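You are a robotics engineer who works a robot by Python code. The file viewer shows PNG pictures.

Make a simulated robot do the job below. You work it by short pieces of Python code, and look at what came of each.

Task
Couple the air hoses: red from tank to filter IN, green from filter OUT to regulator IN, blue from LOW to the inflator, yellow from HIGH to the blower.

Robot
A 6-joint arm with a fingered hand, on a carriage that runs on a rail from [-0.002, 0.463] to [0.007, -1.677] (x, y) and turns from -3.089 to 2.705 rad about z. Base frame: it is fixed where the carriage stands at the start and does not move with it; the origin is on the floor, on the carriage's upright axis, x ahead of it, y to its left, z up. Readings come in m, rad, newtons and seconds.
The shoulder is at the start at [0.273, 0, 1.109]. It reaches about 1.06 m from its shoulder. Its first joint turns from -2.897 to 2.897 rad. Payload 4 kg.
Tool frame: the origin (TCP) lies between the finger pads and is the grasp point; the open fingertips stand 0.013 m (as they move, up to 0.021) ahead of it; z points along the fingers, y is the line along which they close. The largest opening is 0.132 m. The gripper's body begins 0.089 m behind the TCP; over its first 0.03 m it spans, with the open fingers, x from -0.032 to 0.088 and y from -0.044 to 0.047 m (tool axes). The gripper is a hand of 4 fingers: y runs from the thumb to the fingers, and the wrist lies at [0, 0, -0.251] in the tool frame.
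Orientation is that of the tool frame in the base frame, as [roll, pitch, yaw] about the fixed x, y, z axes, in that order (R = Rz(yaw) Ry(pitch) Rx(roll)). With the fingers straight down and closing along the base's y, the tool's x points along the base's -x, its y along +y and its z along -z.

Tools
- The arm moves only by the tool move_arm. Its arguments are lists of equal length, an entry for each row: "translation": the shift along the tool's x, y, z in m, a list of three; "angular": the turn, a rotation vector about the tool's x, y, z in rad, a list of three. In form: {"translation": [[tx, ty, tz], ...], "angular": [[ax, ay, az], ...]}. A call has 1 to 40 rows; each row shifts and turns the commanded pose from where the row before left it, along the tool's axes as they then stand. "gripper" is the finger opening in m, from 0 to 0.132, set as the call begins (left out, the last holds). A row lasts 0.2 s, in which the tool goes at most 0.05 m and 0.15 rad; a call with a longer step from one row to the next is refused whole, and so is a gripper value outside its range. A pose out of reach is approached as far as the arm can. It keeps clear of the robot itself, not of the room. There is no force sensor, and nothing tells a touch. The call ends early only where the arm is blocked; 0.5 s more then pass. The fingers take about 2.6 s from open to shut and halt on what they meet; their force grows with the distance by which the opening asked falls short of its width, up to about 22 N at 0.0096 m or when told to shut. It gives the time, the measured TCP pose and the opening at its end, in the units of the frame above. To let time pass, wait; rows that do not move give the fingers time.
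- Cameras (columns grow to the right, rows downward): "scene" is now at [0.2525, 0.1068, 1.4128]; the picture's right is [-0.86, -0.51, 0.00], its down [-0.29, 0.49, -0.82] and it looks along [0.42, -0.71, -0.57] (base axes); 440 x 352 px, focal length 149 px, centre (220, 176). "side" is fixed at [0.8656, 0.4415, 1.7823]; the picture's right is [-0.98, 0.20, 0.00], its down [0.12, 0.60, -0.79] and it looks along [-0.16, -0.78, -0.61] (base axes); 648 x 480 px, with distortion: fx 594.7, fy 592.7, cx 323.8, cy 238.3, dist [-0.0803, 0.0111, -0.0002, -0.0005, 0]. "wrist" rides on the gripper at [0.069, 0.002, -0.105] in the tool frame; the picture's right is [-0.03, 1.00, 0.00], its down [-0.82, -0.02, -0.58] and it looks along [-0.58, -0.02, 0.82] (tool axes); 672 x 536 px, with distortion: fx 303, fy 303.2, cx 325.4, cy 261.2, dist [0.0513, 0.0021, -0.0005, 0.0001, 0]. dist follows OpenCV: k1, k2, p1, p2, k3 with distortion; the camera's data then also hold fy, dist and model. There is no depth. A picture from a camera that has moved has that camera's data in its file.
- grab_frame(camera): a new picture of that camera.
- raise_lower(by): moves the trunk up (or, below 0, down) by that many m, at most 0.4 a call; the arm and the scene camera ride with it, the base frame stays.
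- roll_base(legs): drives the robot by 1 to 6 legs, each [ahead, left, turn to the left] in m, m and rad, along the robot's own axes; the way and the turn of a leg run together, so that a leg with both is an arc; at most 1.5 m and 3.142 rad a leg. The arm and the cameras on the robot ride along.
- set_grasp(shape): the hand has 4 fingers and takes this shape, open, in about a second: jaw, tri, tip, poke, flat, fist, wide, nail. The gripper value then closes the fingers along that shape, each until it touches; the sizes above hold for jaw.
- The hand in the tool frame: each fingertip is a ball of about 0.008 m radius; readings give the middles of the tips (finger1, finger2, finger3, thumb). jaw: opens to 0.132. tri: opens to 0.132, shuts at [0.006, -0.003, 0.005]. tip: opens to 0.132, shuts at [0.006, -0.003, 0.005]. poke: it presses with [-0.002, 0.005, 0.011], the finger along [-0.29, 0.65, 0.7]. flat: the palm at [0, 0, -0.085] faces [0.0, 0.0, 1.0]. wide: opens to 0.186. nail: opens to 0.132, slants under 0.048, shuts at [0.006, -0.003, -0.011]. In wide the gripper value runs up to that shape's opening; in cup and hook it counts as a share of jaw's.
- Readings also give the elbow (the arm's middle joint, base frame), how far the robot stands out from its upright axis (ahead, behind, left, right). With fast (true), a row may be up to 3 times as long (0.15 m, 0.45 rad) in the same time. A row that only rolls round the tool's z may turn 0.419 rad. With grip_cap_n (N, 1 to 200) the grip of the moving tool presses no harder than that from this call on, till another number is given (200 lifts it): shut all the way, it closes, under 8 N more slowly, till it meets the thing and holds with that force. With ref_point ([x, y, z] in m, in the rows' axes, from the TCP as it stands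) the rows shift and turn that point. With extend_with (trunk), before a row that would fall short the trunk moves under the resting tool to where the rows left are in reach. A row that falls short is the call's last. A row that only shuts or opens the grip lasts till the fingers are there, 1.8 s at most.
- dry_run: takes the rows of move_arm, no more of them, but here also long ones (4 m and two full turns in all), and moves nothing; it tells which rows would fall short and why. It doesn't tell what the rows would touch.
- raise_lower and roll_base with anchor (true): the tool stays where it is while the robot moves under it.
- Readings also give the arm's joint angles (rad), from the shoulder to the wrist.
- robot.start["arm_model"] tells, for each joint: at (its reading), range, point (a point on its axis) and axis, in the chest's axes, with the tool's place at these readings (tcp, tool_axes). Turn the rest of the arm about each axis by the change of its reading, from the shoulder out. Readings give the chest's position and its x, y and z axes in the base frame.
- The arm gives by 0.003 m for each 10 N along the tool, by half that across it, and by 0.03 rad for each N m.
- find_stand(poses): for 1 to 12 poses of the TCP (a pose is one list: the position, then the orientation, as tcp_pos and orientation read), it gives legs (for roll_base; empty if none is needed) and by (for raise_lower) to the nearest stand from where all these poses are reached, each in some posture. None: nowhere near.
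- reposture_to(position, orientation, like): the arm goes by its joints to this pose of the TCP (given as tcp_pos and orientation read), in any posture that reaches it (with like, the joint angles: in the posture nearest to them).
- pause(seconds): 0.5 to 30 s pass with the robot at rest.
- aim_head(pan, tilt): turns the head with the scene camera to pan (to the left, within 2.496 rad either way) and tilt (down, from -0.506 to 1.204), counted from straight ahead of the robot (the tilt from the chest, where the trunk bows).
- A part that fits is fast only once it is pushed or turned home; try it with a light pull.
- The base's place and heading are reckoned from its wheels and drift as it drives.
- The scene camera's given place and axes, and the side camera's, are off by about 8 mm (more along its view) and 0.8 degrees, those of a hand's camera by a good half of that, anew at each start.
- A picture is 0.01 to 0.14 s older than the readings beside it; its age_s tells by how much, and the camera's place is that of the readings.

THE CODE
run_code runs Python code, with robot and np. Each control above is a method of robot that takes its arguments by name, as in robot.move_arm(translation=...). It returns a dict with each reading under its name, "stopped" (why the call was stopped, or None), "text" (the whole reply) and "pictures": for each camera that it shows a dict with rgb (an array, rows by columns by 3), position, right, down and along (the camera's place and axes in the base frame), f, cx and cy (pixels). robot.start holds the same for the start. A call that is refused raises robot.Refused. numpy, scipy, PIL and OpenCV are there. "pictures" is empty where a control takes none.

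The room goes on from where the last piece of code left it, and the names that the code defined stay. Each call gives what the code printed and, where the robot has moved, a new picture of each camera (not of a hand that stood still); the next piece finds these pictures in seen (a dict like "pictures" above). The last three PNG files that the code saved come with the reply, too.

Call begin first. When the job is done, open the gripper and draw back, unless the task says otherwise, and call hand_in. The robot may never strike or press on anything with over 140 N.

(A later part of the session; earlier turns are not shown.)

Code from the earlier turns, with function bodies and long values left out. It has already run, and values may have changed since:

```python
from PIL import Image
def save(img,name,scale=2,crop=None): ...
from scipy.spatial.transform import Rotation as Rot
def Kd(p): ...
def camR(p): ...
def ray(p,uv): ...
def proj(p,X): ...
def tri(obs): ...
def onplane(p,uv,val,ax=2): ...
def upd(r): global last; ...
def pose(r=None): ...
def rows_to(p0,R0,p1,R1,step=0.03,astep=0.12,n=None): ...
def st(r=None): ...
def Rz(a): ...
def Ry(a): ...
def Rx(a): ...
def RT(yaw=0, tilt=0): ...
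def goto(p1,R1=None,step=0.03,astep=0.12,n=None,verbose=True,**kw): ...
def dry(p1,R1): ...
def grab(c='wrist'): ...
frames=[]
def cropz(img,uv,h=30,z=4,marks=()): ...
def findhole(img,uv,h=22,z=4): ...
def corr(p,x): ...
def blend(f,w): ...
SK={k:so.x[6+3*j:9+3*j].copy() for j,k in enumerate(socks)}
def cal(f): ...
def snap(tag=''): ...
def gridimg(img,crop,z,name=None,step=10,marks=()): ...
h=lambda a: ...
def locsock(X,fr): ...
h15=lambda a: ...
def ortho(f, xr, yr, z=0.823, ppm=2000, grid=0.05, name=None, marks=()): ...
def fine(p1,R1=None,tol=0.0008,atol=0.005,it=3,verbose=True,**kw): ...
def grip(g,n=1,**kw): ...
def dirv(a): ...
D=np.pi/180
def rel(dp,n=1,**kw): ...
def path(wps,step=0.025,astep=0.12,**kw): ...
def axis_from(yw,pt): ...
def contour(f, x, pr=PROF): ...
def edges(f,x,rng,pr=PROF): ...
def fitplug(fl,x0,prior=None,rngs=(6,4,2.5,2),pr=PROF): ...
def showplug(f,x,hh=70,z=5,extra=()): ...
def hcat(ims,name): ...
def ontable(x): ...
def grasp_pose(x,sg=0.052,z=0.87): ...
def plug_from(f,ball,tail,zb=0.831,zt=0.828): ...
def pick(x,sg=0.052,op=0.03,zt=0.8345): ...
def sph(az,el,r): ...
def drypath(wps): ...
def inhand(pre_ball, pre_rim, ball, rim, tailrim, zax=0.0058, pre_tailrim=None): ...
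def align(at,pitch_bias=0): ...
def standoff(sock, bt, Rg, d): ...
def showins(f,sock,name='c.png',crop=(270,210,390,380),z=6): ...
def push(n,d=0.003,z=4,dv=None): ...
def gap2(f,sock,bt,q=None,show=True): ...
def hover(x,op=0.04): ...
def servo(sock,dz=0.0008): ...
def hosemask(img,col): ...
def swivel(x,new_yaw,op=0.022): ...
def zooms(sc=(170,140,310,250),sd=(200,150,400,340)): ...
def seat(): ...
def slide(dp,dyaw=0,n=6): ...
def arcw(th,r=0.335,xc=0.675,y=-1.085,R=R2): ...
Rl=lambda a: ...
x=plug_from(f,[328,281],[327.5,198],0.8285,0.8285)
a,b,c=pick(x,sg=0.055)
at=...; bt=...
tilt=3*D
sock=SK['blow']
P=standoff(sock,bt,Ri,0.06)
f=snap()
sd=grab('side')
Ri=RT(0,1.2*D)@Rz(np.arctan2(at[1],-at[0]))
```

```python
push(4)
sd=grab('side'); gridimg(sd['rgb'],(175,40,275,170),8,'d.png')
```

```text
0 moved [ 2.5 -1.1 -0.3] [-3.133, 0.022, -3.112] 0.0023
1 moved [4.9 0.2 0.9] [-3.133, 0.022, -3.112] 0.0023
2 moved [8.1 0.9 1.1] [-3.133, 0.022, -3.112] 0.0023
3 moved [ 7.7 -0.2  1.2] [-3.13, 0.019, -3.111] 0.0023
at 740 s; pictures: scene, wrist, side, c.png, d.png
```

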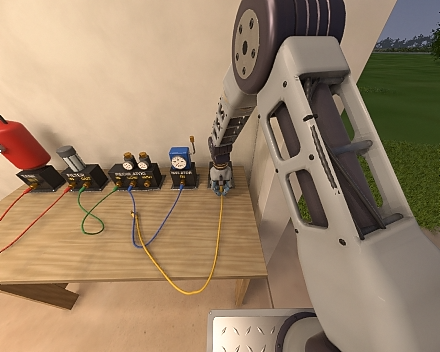

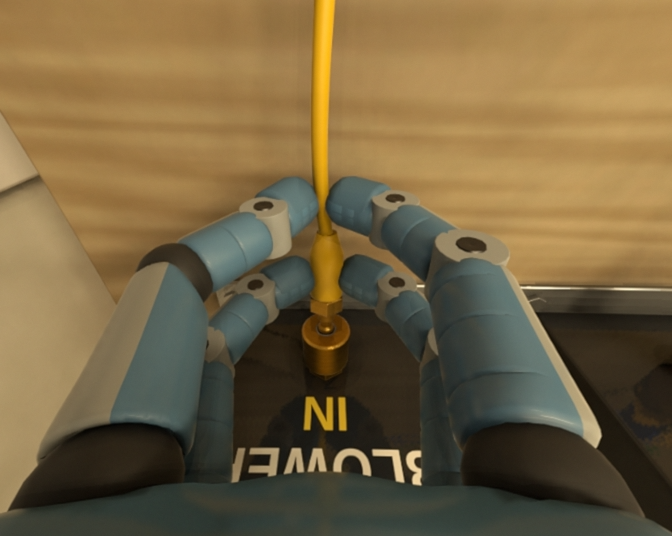

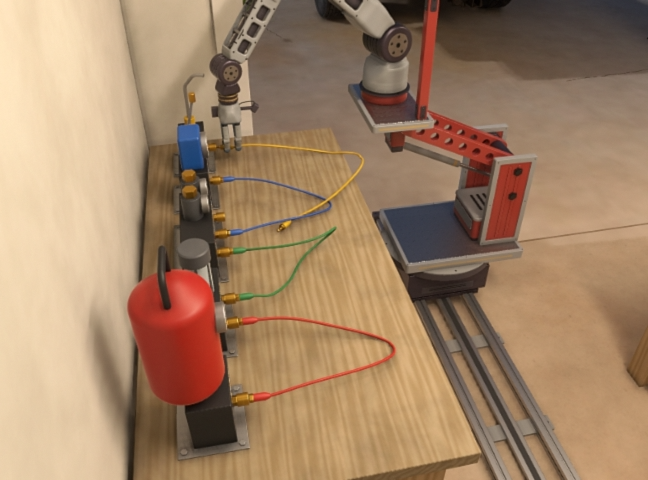

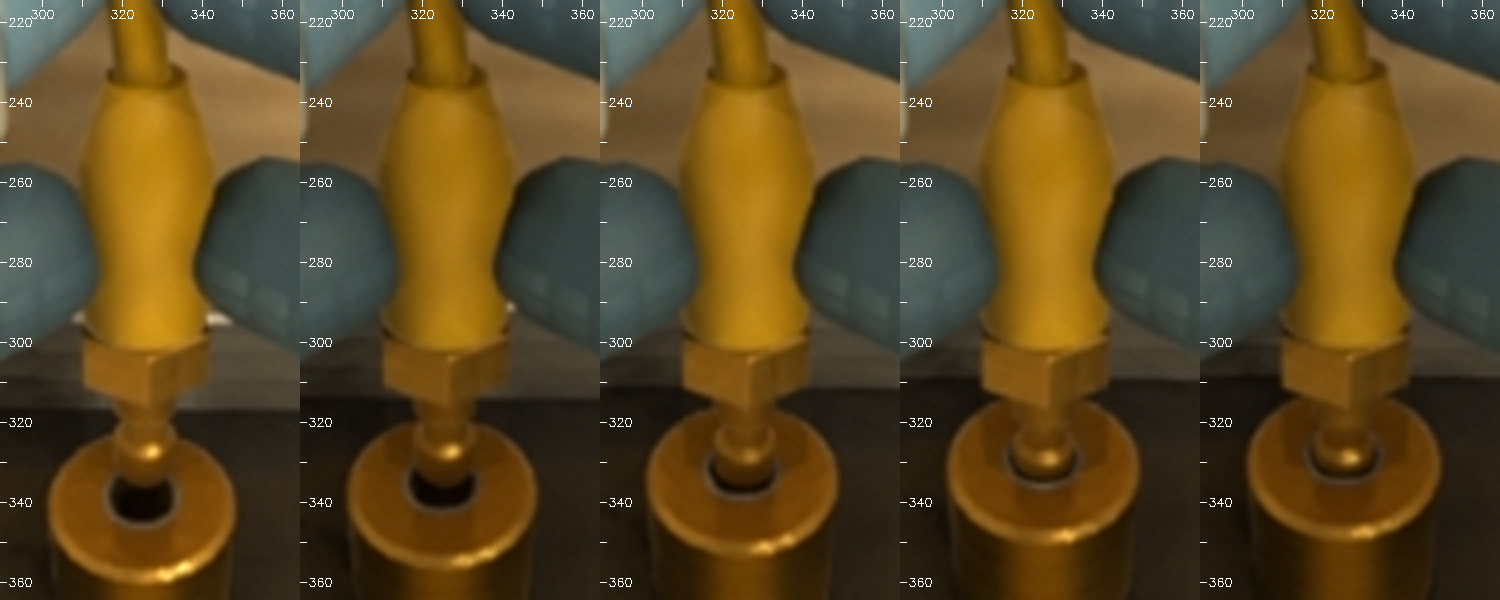

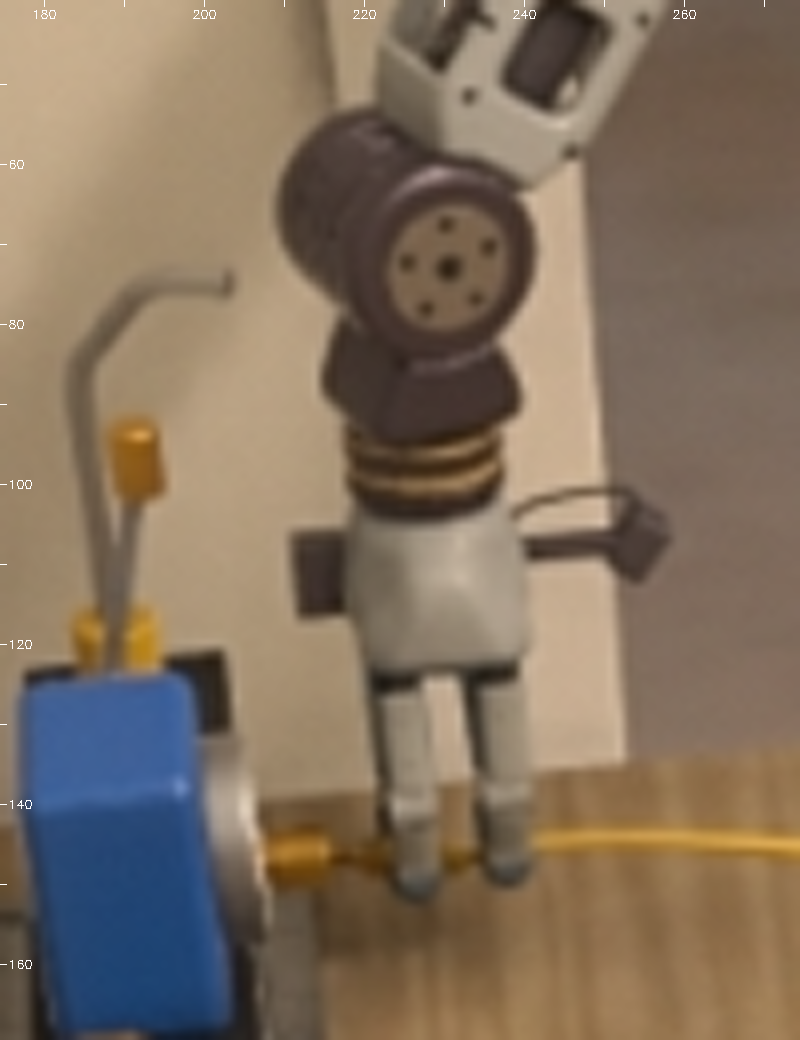

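```python
rel([-0.007,0,0],2); st(); rel([0,0,-0.0018],1); st()
push(4,0.003)
```

```text
t 740.6 p [0.8203, -1.2435, 0.8715] o [-3.133, 0.02, -3.112] gap 0.0023 q [-0.33, 0.723, 0.0, 1.782, -0.026, 0.618, -1.253] base [0.0045, -1.4179, -0.001]
t 741.0 p [0.8189, -1.243, 0.8676] o [-3.133, 0.02, -3.112] gap 0.0023 q [-0.33, 0.724, 0.0, 1.785, -0.024, 0.614, -1.253] base [0.0045, -1.4179, -0.001]
0 moved [ 3.3 -0.8  1.3] [-3.133, 0.02, -3.112] 0.0023
1 moved [ 4.1 -0.7  2.2] [-3.134, 0.02, -3.111] 0.0023
2 moved [ 5.2 -0.7  1.3] [-3.132, 0.016, -3.111] 0.0023
3 moved [ 6.7 -0.5  1.2] [-3.131, 0.013, -3.108] 0.0023
at 743 s; pictures: scene, wrist, side, c.png
```

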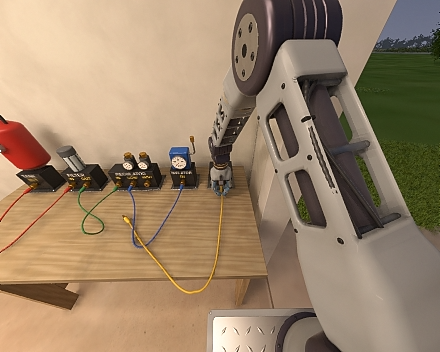

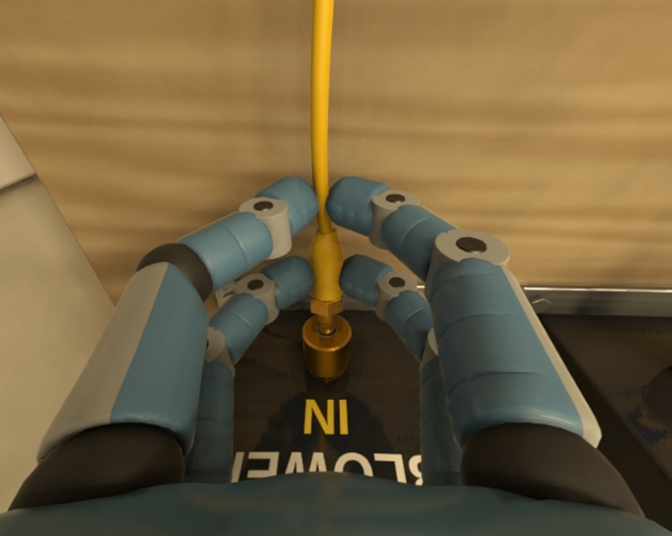

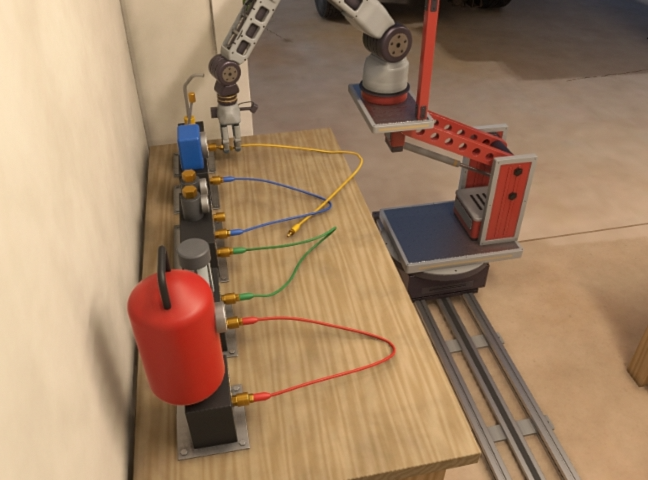

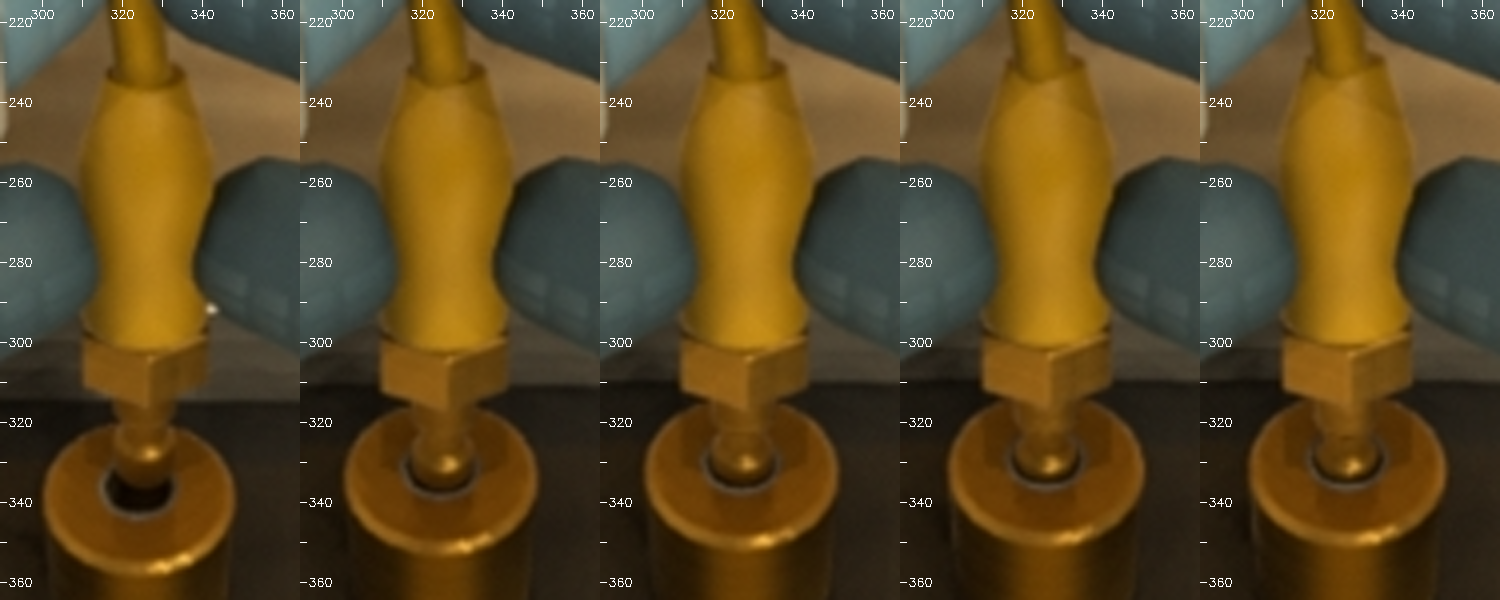

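```python
rel([-0.010,0,0],3); st(); rel([-0.012,0,0],2); st()
f=snap(); gridimg(f['rgb'],(290,215,365,385),6,'c.png')
fr=[cal(q) for q in frames[-20:] if 0.75<q['tcp'][0][0]<0.812 and abs(q['tcp'][0][1]+1.243)<0.01]
print(len(fr)); print(locsock(sock,fr))
print(SK)
```

```text
t 744.0 p [0.8227, -1.2433, 0.8696] o [-3.133, 0.029, -3.112] gap 0.0023 q [-0.326, 0.728, 0.0, 1.775, -0.028, 0.614, -1.253] base [0.0045, -1.4179, -0.001]
t 744.7 p [0.8109, -1.2444, 0.8691] o [-3.133, 0.024, -3.112] gap 0.0023 q [-0.333, 0.71, 0.0, 1.819, -0.026, 0.595, -1.246] base [0.0045, -1.4179, -0.001]
4
(array([ 0.8711, -1.244 ,  0.8713]), array([0.0001, 0.0009, 0.0008]))
{'high': array([ 0.8706, -0.8587,  0.8701]), 'low': array([ 0.8699, -0.7839,  0.8704]), 'regin': array([ 0.87  , -0.7084,  0.87  ]), 'filtout': array([ 0.8715, -0.5419,  0.8683]), 'filtin': array([ 0.8691, -0.4654,  0.8699]), 'tank': array([ 0.868 , -0.2637,  0.87  ]), 'infl': array([ 0.8712, -1.0438,  0.87  ]), 'blow': array([ 0.872 , -1.243 ,  0.8709])}
at 745 s; pictures: scene, wrist, side, c.png
```

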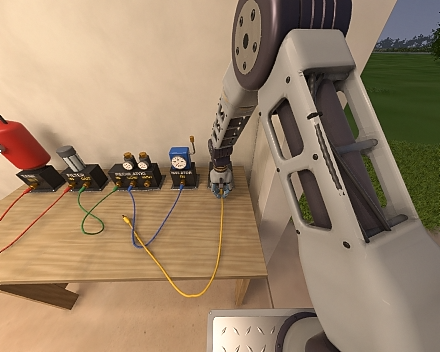

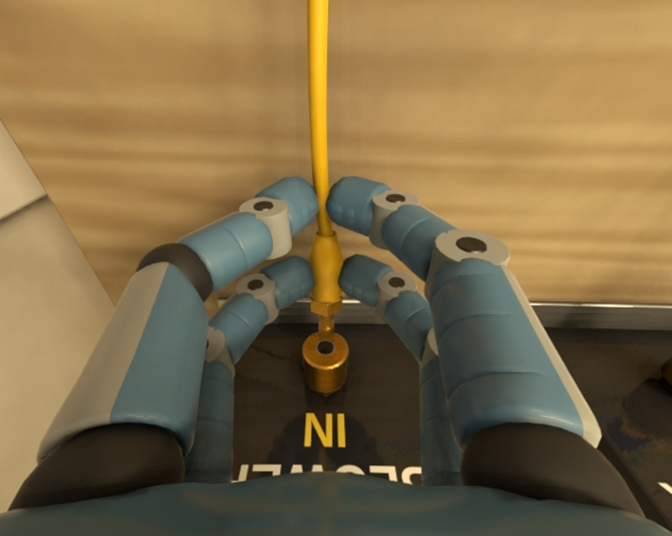

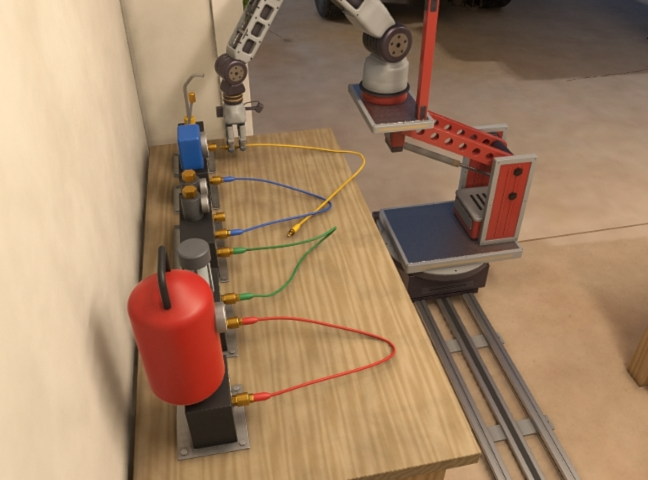

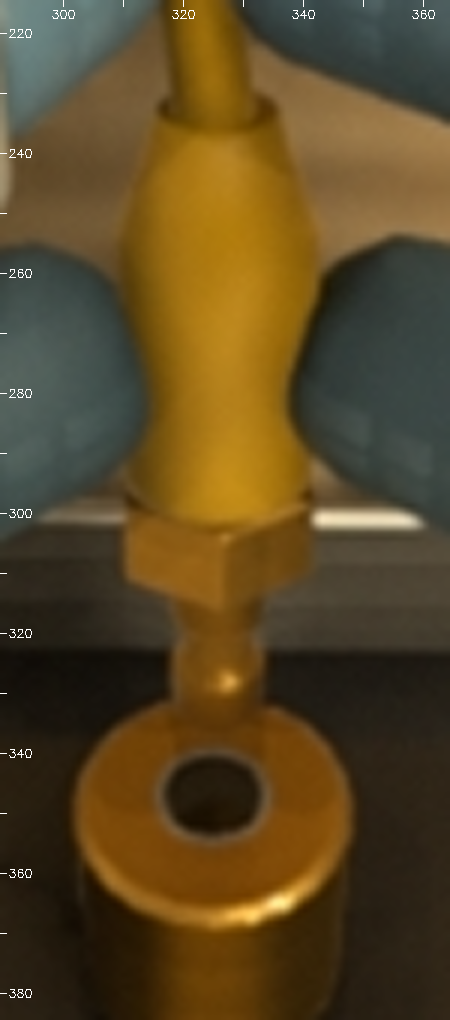

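```python
def seq(y0):
    out=[]
    for i,q in enumerate(frames):
        p,R=q['tcp']
        if abs(p[1]-y0)<0.006 and p[0]>0.812 and p[2]<0.885: out.append(i)
    return out
rows=[]
for k in ('regin','infl','low','blow'):
    idx=seq(SK[k][1])[:8]; print(k)
    for i in idx:
        p,R=frames[i]['tcp']; print('  ',i,p,Rot.from_matrix(R).as_euler('xyz').round(3))
    ims=[gridimg(frames[i]['rgb'],(298,220,356,360),3) for i in idx]
    r_=np.hstack(ims); rows.append(np.pad(r_,((0,0),(0,58*3*8-r_.shape[1]),(0,0))))
Image.fromarray(np.vstack(rows[:2])).save('c.png'); Image.fromarray(np.vstack(rows[2:])).save('d.png')
```

```text
regin
   144 [ 0.8132 -0.7082  0.8756] [ 3.137 -0.006 -3.129]
   145 [ 0.8171 -0.7085  0.8742] [ 3.137 -0.006 -3.129]
   146 [ 0.8182 -0.709   0.8745] [ 3.137 -0.006 -3.129]
   147 [ 0.8226 -0.7085  0.8751] [ 3.137 -0.006 -3.129]
   148 [ 0.8231 -0.7081  0.8741] [ 3.136 -0.006 -3.13 ]
   149 [ 0.8231 -0.7081  0.8741] [ 3.136 -0.006 -3.13 ]
   150 [ 0.8252 -0.7076  0.8743] [ 3.136 -0.008 -3.13 ]
   151 [ 0.8288 -0.7092  0.8745] [ 3.138 -0.008 -3.132]
infl
   173 [ 0.8135 -1.0441  0.8753] [ 3.137  0.007 -3.09 ]
   174 [ 0.8151 -1.0457  0.8756] [ 3.137  0.008 -3.09 ]
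   175 [ 0.8178 -1.0453  0.8746] [ 3.137  0.008 -3.09 ]
   176 [ 0.8202 -1.0453  0.8745] [ 3.139  0.007 -3.09 ]
   177 [ 0.8244 -1.0445  0.875 ] [ 3.14   0.005 -3.092]
   178 [ 0.8244 -1.0445  0.875 ] [ 3.14   0.005 -3.092]
   179 [ 0.827  -1.0448  0.8755] [ 3.14   0.004 -3.091]
   180 [ 0.8303 -1.0461  0.8758] [ 3.138  0.004 -3.091]
low
   200 [ 0.8177 -0.7823  0.8777] [3.138 0.056 3.129]
   201 [ 0.8209 -0.7825  0.8771] [3.138 0.056 3.129]
   202 [ 0.8231 -0.7834  0.8758] [3.14  0.056 3.129]
   203 [ 0.8259 -0.7822  0.8776] [3.138 0.056 3.131]
   204 [ 0.8298 -0.7828  0.8771] [3.139 0.054 3.132]
   205 [ 0.8298 -0.7829  0.877 ] [3.139 0.054 3.132]
   206 [ 0.831  -0.7831  0.8766] [3.139 0.054 3.131]
   207 [ 0.8364 -0.7826  0.8761] [3.139 0.052 3.131]
blow
   244 [ 0.8154 -1.2433  0.8704] [-3.133  0.02  -3.112]
   245 [ 0.8154 -1.2433  0.8704] [-3.133  0.02  -3.112]
   246 [ 0.8179 -1.2444  0.8701] [-3.133  0.022 -3.112]
   247 [ 0.8203 -1.2431  0.8713] [-3.133  0.022 -3.112]
   248 [ 0.8235 -1.2424  0.8715] [-3.133  0.022 -3.112]
   249 [ 0.8231 -1.2435  0.8716] [-3.13   0.019 -3.111]
   250 [ 0.8189 -1.243   0.8676] [-3.133  0.02  -3.112]
   251 [ 0.8222 -1.2438  0.8689] [-3.133  0.02  -3.112]
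at 745 s; pictures: c.png, d.png
```

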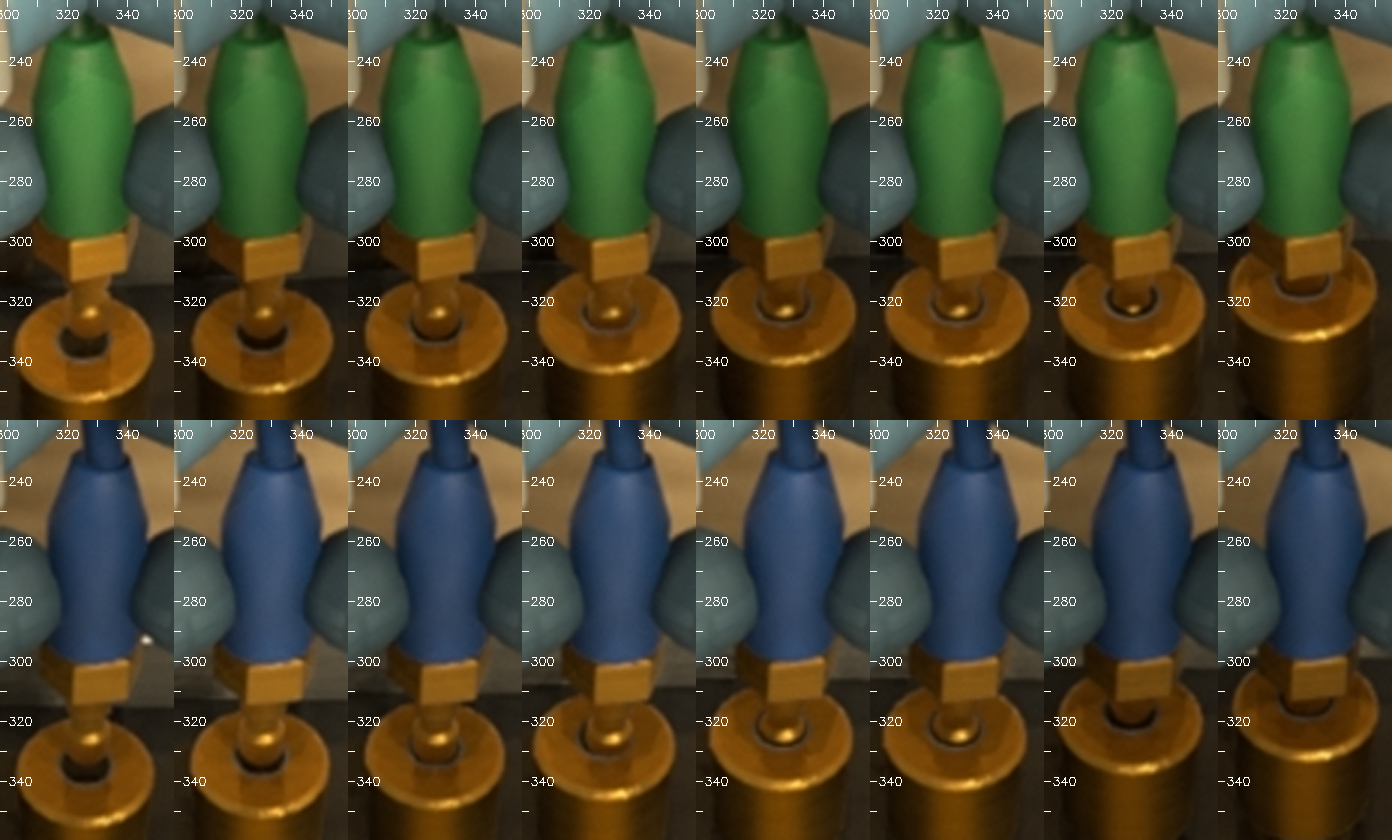

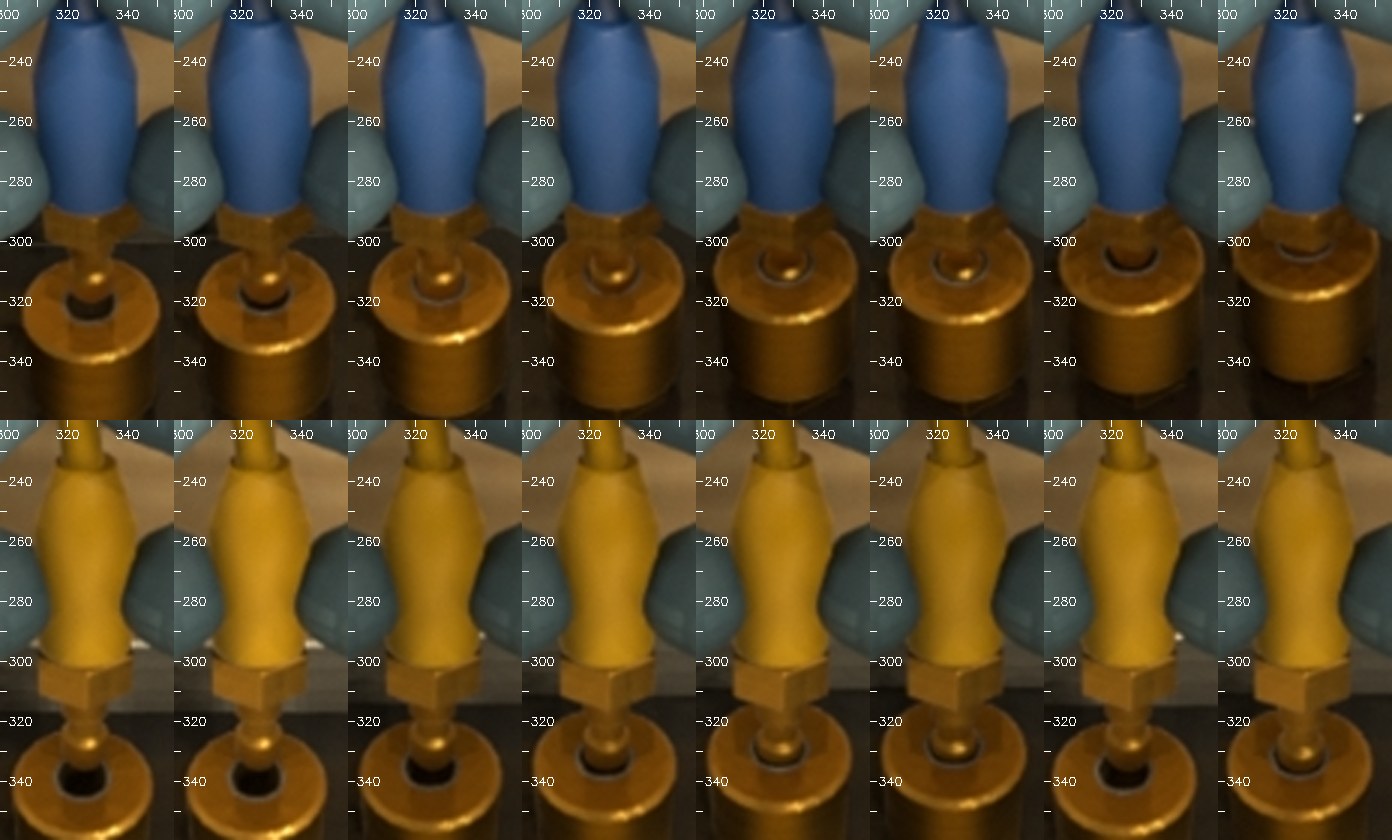

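```python
rel([-0.005,0,0.004],2); st()
servo(sock,dz=0.0035)
push(5,0.003)
```

```text
t 745.4 p [0.8047, -1.2429, 0.8724] o [-3.132, 0.021, -3.112] gap 0.0023 q [-0.337, 0.696, 0.0, 1.834, -0.026, 0.593, -1.244] base [0.0045, -1.4179, -0.001]
hole px [324.9714 347.7018] X [ 0.8725 -1.244   0.87  ] ball [ 0.854  -1.2439  0.8722] gap [ 0.0185 -0.     -0.0022]
hole px [325.3696 341.5132] X [ 0.8731 -1.2451  0.87  ] ball [ 0.8587 -1.2452  0.8732] gap [ 0.0144  0.0001 -0.0032]
t 747.0 p [0.8164, -1.2432, 0.875] o [-3.132, 0.021, -3.112] gap 0.0023 q [-0.33, 0.709, 0.0, 1.798, -0.024, 0.618, -1.251] base [0.0045, -1.4179, -0.001]
0 moved [ 2.4 -1.1 -0.3] [-3.132, 0.021, -3.112] 0.0023
1 moved [ 4.8 -0.3 -1.4] [-3.132, 0.019, -3.112] 0.0023
2 moved [ 7.  -0.1 -0.9] [-3.132, 0.019, -3.112] 0.0023
3 moved [ 8.1 -0.2 -0.2] [-3.133, 0.018, -3.112] 0.0023
4 moved [10.9 -1.3  0.1] [-3.133, 0.018, -3.112] 0.0023
at 750 s; pictures: scene, wrist, side, c.png
```

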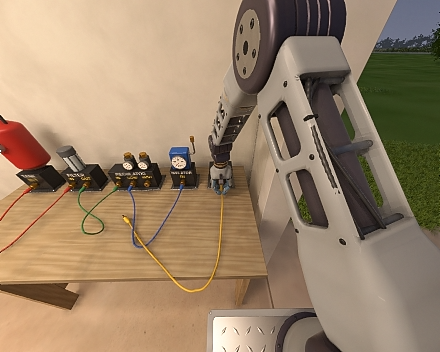

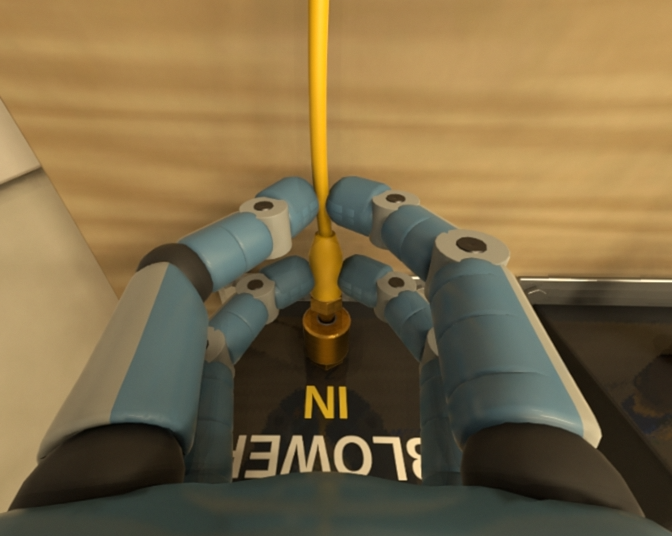

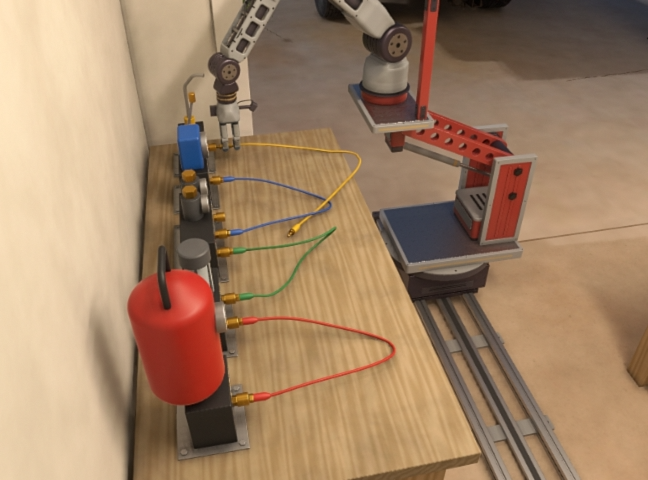

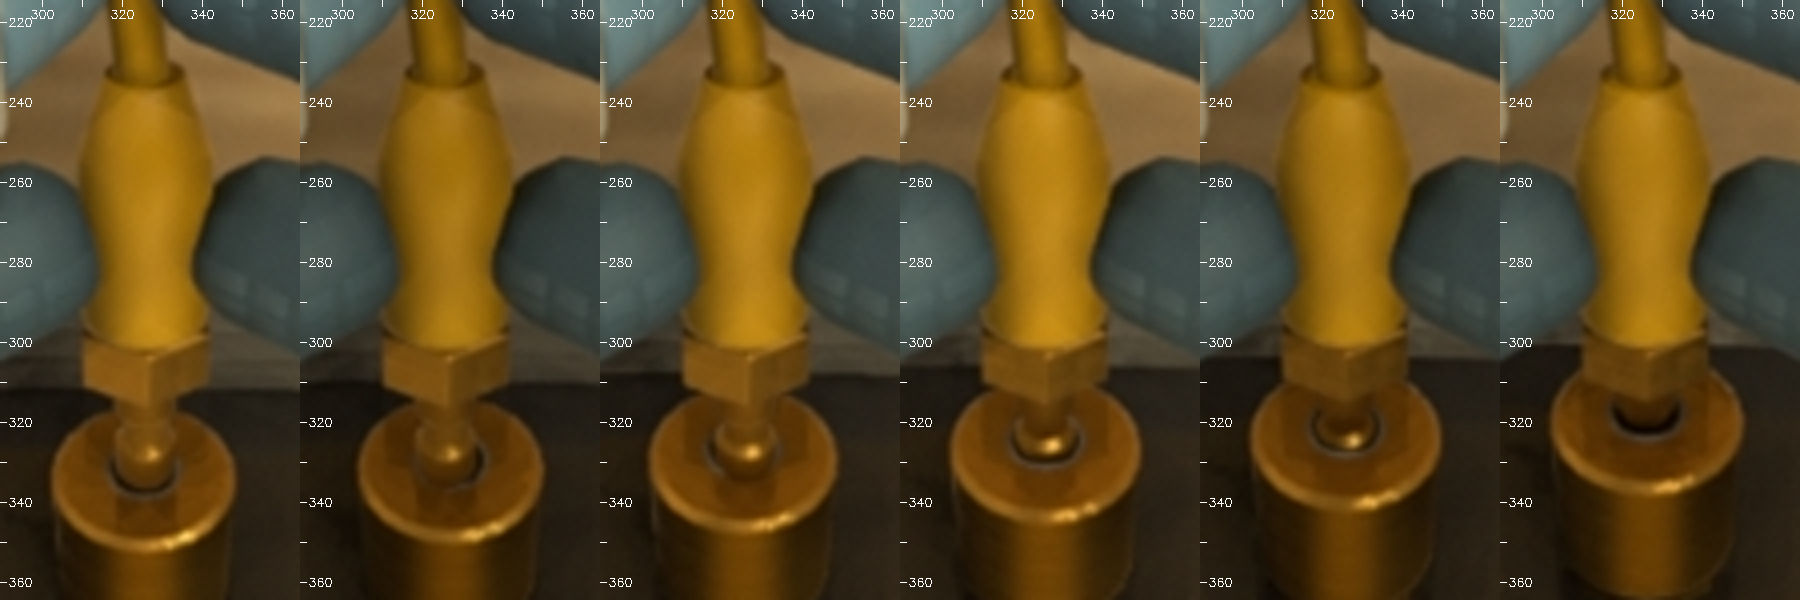

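```python
push(3,0.0036,z=4); st(); print(seat())
sd=grab('side'); gridimg(sd['rgb'],(175,40,275,170),8,'d.png')
```

```text
0 moved [3.7 0.9 0.3] [-3.133, 0.016, -3.111] 0.0023
1 moved [ 4.2  0.1 -1.1] [-3.132, 0.013, -3.11] 0.0023
2 moved [ 4.6 -0.1  0.6] [-3.132, 0.007, -3.111] 0.0023
t 750.9 p [0.8319, -1.2446, 0.8757] o [-3.132, 0.007, -3.111] gap 0.0023 q [-0.319, 0.742, 0.0, 1.728, -0.019, 0.667, -1.269] base [0.0045, -1.4179, -0.001]
(np.float64(299.99), np.float64(328.27), np.float64(28.28))
at 751 s; pictures: scene, wrist, side, c.png, d.png
```

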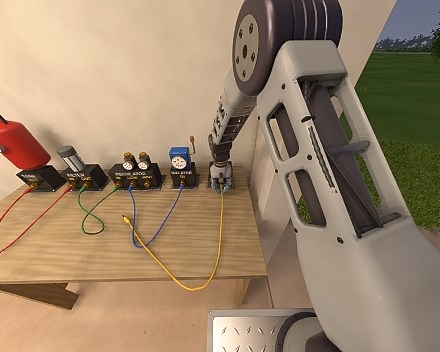

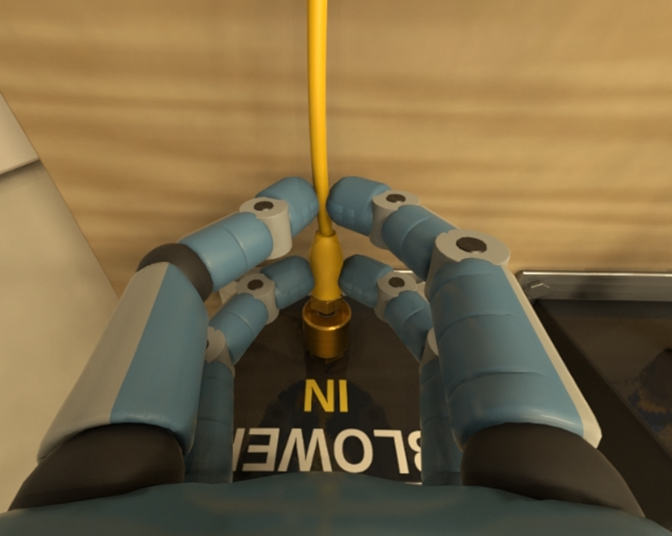

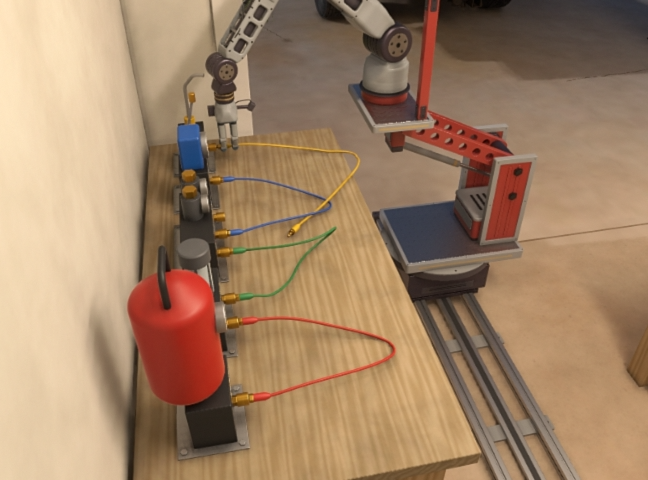

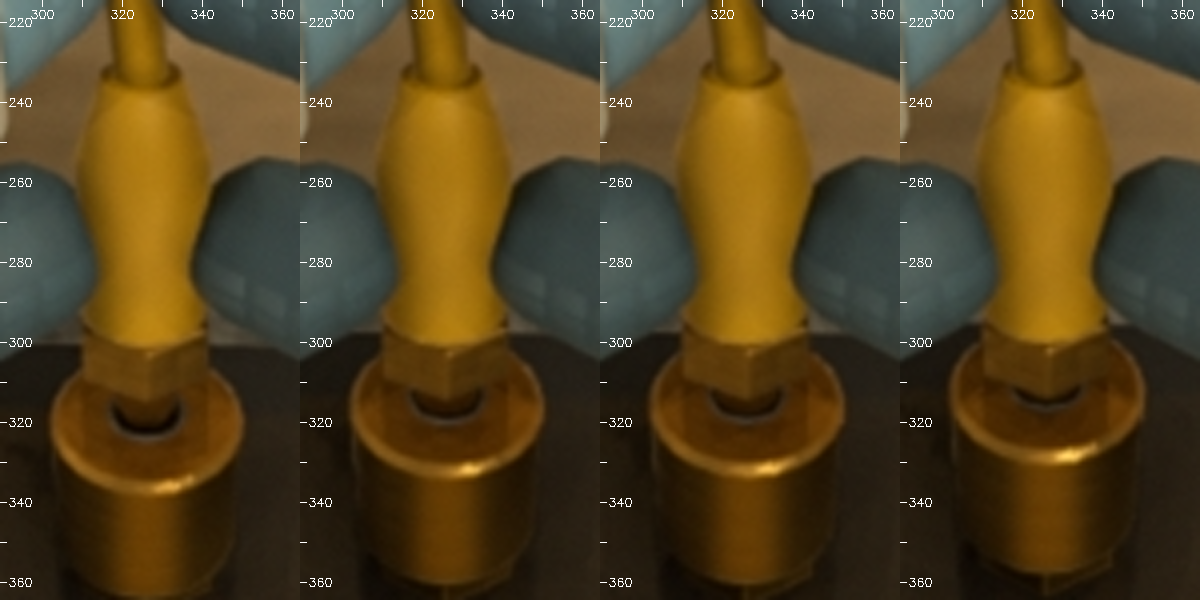

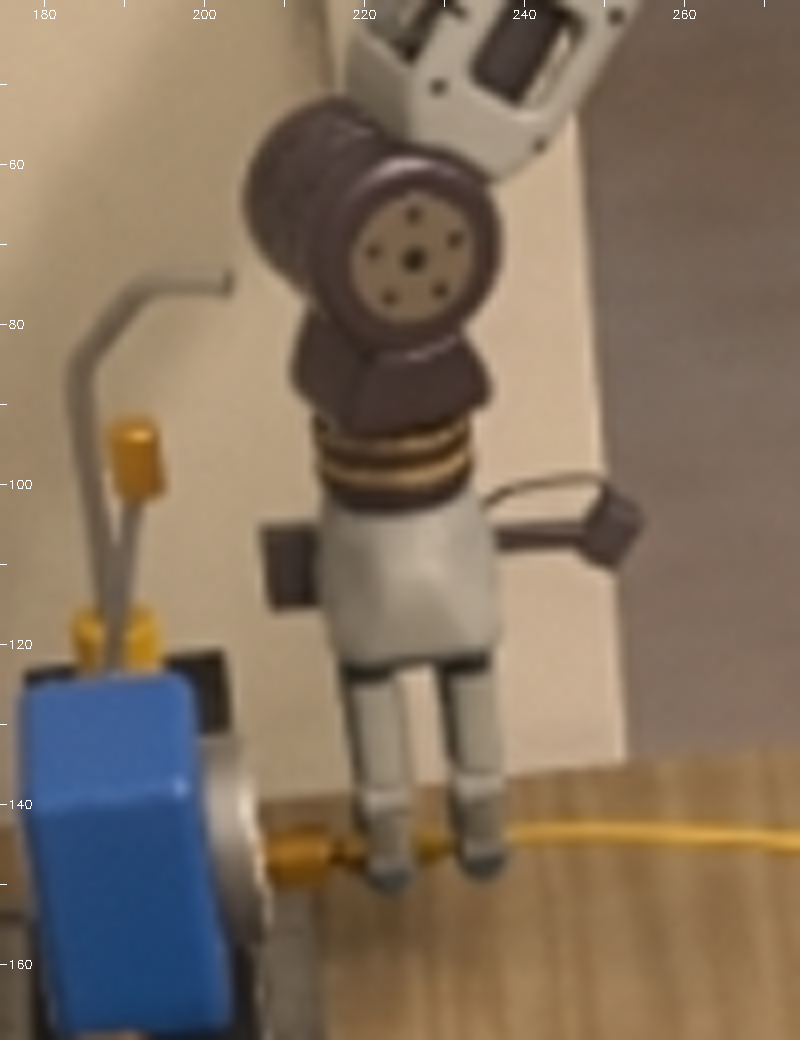

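```python
push(2,0.003,z=5); st(); print(seat())
sd=grab('side'); gridimg(sd['rgb'],(175,40,275,170),8,'d.png')
```

```text
0 moved [ 5.2  0.7 -0.1] [-3.131, 0.01, -3.112] 0.0023
1 moved [ 5.7  0.8 -0.2] [-3.131, 0.006, -3.112] 0.0023
t 752.2 p [0.8376, -1.2438, 0.8755] o [-3.131, 0.006, -3.112] gap 0.0023 q [-0.318, 0.75, 0.0, 1.707, -0.021, 0.681, -1.269] base [0.0045, -1.4179, -0.001]
(np.float64(299.36), np.float64(321.45), np.float64(22.09))
at 752 s; pictures: scene, wrist, side, c.png, d.png
```

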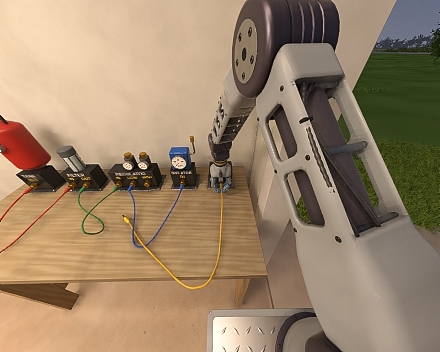

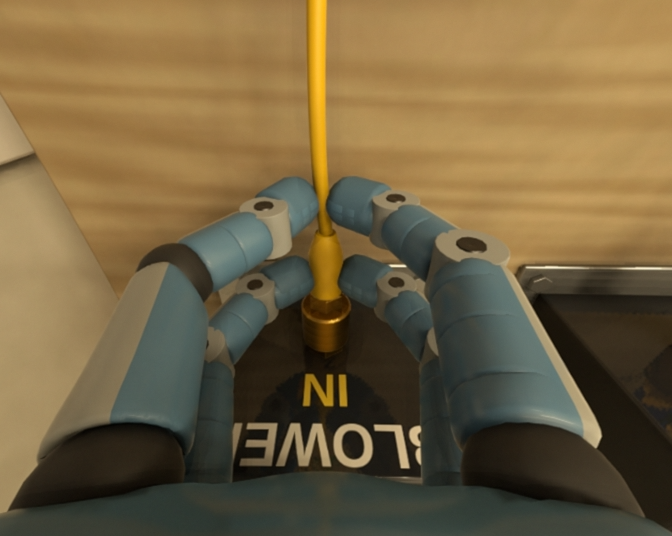

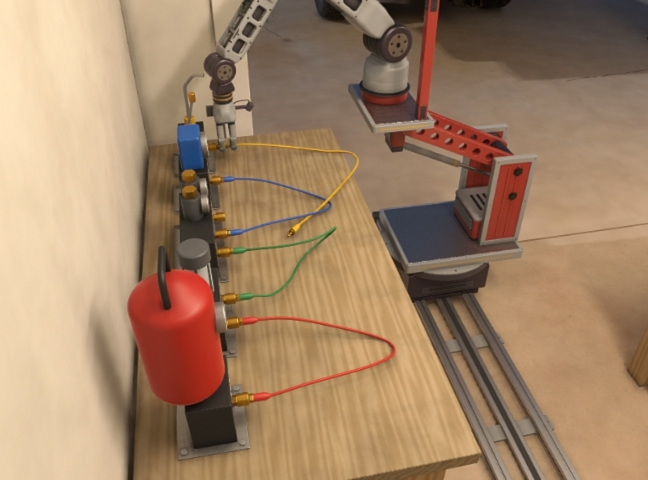

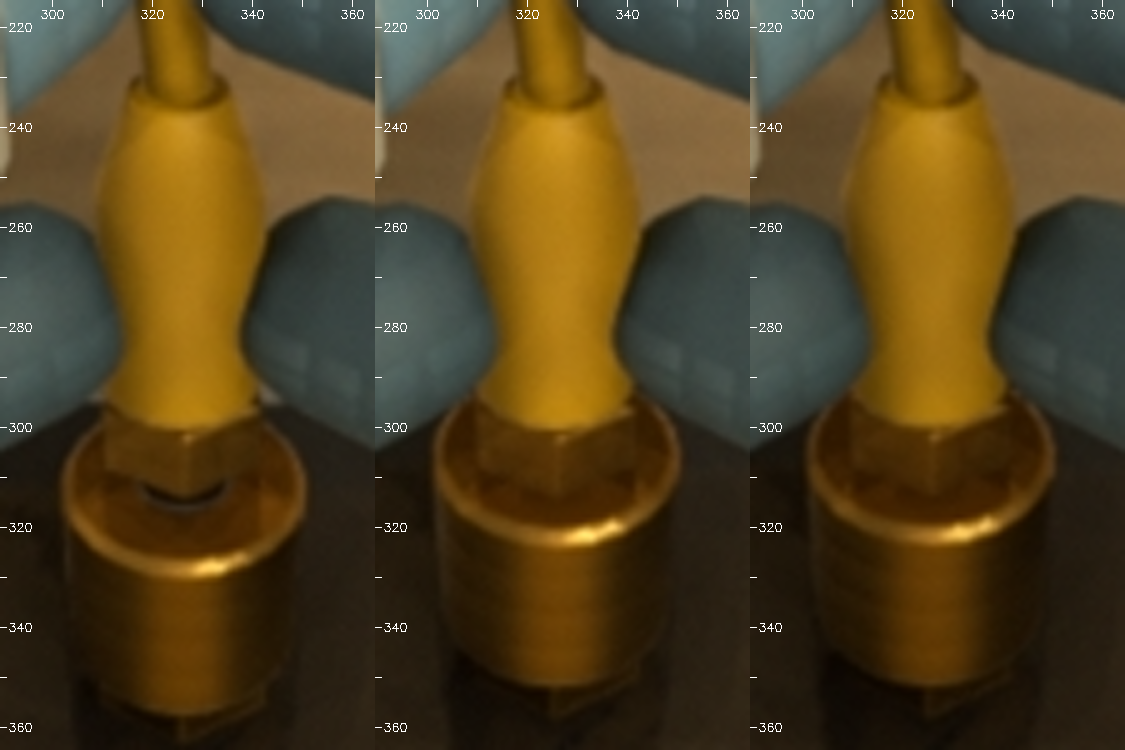

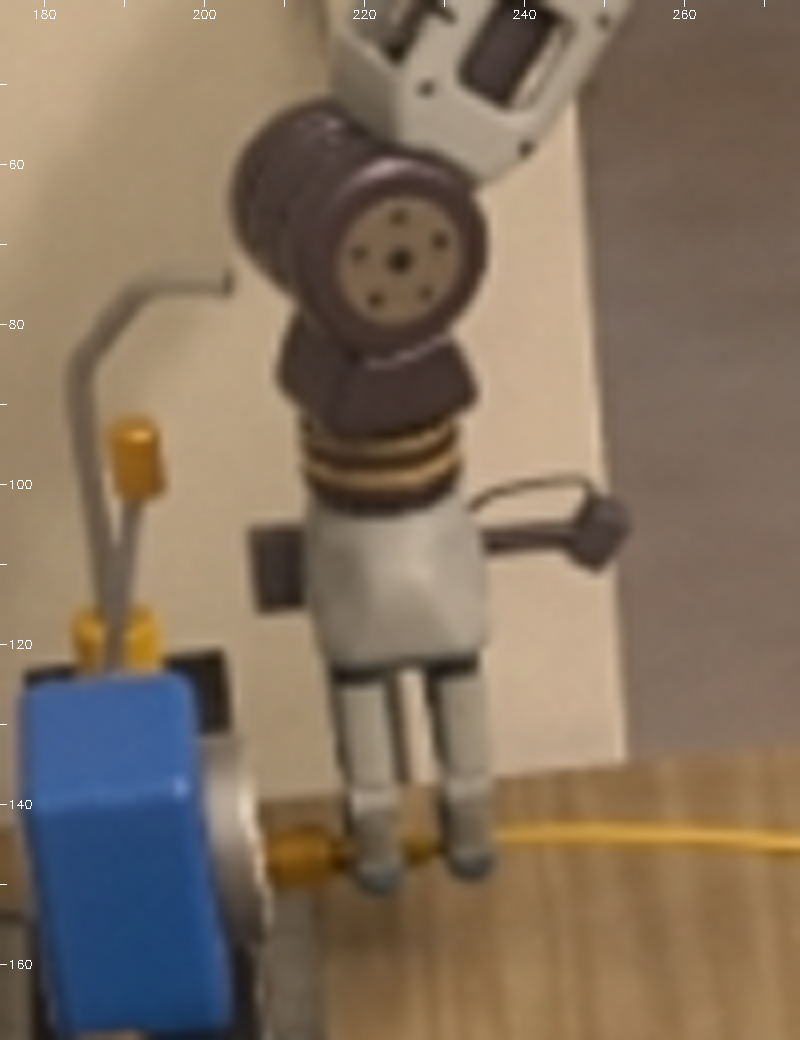

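```python
for d in (-0.005,-0.0055,-0.004):
    rel([d,0,0],1); st(); print(seat())
a=gridimg(snap()['rgb'],(290,215,365,365),5)
rel([0.0035,0,0],1); st(); print(seat())
grip(0.034); b=gridimg(snap()['rgb'],(290,215,365,365),5)
rel([-0.012,0,0.025],3); rel([-0.04,0,0.04],3); st()
hcat([a,b],'c.png')
```

```text
t 752.7 p [0.837, -1.2439, 0.8757] o [-3.132, 0.013, -3.112] gap 0.0023 q [-0.318, 0.745, 0.0, 1.716, -0.021, 0.67, -1.267] base [0.0045, -1.4179, -0.001]
(np.float64(300.03), np.float64(321.74), np.float64(21.71))
t 753.2 p [0.8362, -1.2428, 0.8759] o [-3.133, 0.02, -3.113] gap 0.0023 q [-0.319, 0.74, 0.0, 1.728, -0.023, 0.656, -1.265] base [0.0045, -1.4179, -0.001]
(np.float64(301.45), np.float64(322.15), np.float64(20.7))
t 753.7 p [0.8357, -1.2428, 0.8758] o [-3.134, 0.025, -3.114] gap 0.0023 q [-0.321, 0.737, 0.0, 1.735, -0.024, 0.648, -1.262] base [0.0045, -1.4179, -0.001]
(np.float64(302.55), np.float64(322.66), np.float64(20.1))
t 754.1 p [0.8362, -1.2427, 0.8757] o [-3.133, 0.023, -3.113] gap 0.0023 q [-0.319, 0.74, 0.0, 1.728, -0.024, 0.654, -1.262] base [0.0045, -1.4179, -0.001]
(np.float64(301.61), np.float64(322.33), np.float64(20.73))
gap 0.0351 [[0.018, 0.0247, 0.0046], [-0.0184, 0.0264, 0.0048], [-0.0177, -0.0256, 0.0048], [0.0187, -0.025, 0.005]]
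t 757.4 p [0.7851, -1.2444, 0.9401] o [-3.132, 0.021, -3.109] gap 0.0345 q [-0.347, 0.55, 0.0, 1.878, -0.023, 0.695, -1.237] base [0.0045, -1.4179, -0.001]
at 757 s; pictures: scene, wrist, side, c.png
```

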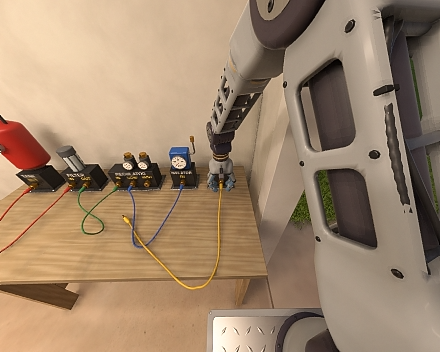

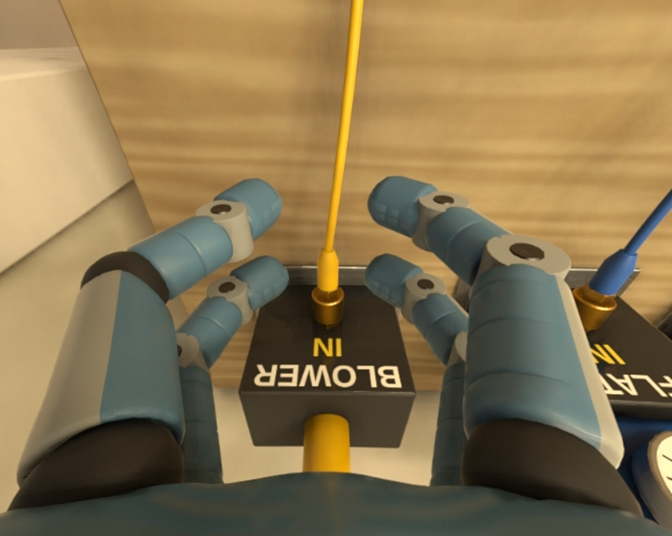

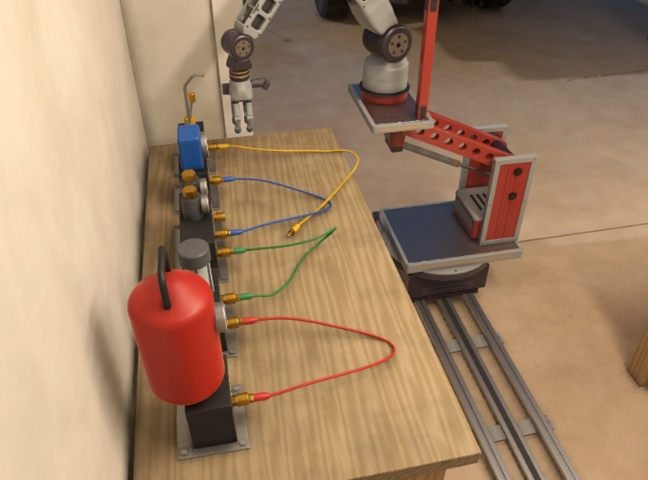

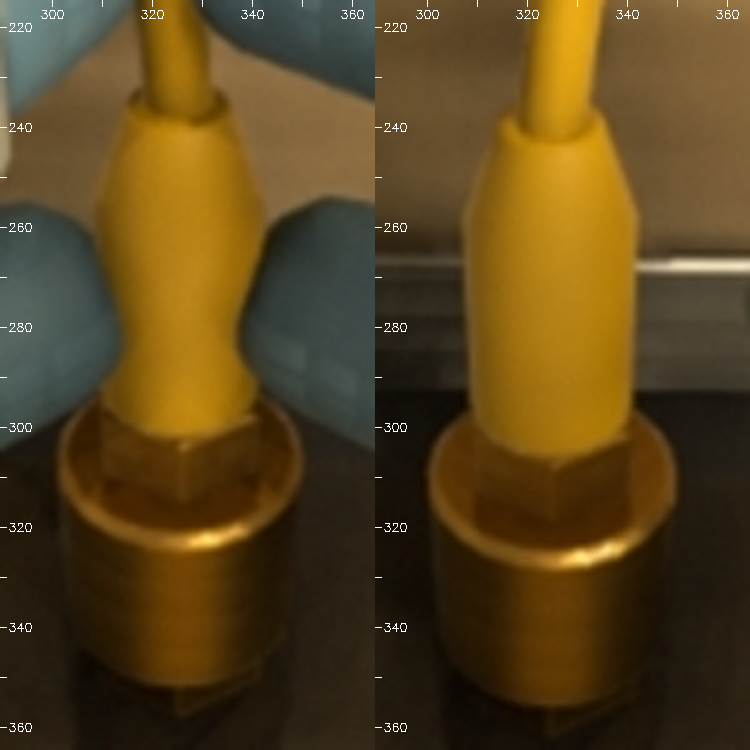

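```python
sc=grab('scene'); sd=grab('side')
print('platform corner',tri([(sc,np.array([208,310.])),(sd,np.array([374,128.]))]))
print('apex',tri([(sc,np.array([193,289.])),(sd,np.array([357,156.]))]))
path([([0.70,-1.15,1.02],RT(20*D,0)),([0.66,-0.88,1.0],RT(50*D,0))],step=0.025)
f=snap()
hcat([gridimg(sc['rgb'],(90,180,230,300),6),gridimg(sd['rgb'],(250,140,370,260),6)],'d.png')
```

```text
platform corner (array([ 0.3677, -1.2027,  0.9167]), array([0.0035, 0.0035]))
apex (array([ 0.4296, -1.1517,  0.849 ]), array([0.0009, 0.0009]))
err [0.001  0.0011 0.0034] [ 0.0065  0.0031 -0.0061]
t 761.6 p [0.661, -0.8789, 1.0034] o [3.135, 0.003, -2.275] gap 0.0345 q [-0.958, 0.733, 0.0, 1.332, 0.009, 1.073, -1.487] base [0.0045, -1.4179, -0.001]
at 762 s; pictures: scene, wrist, side, d.png
```

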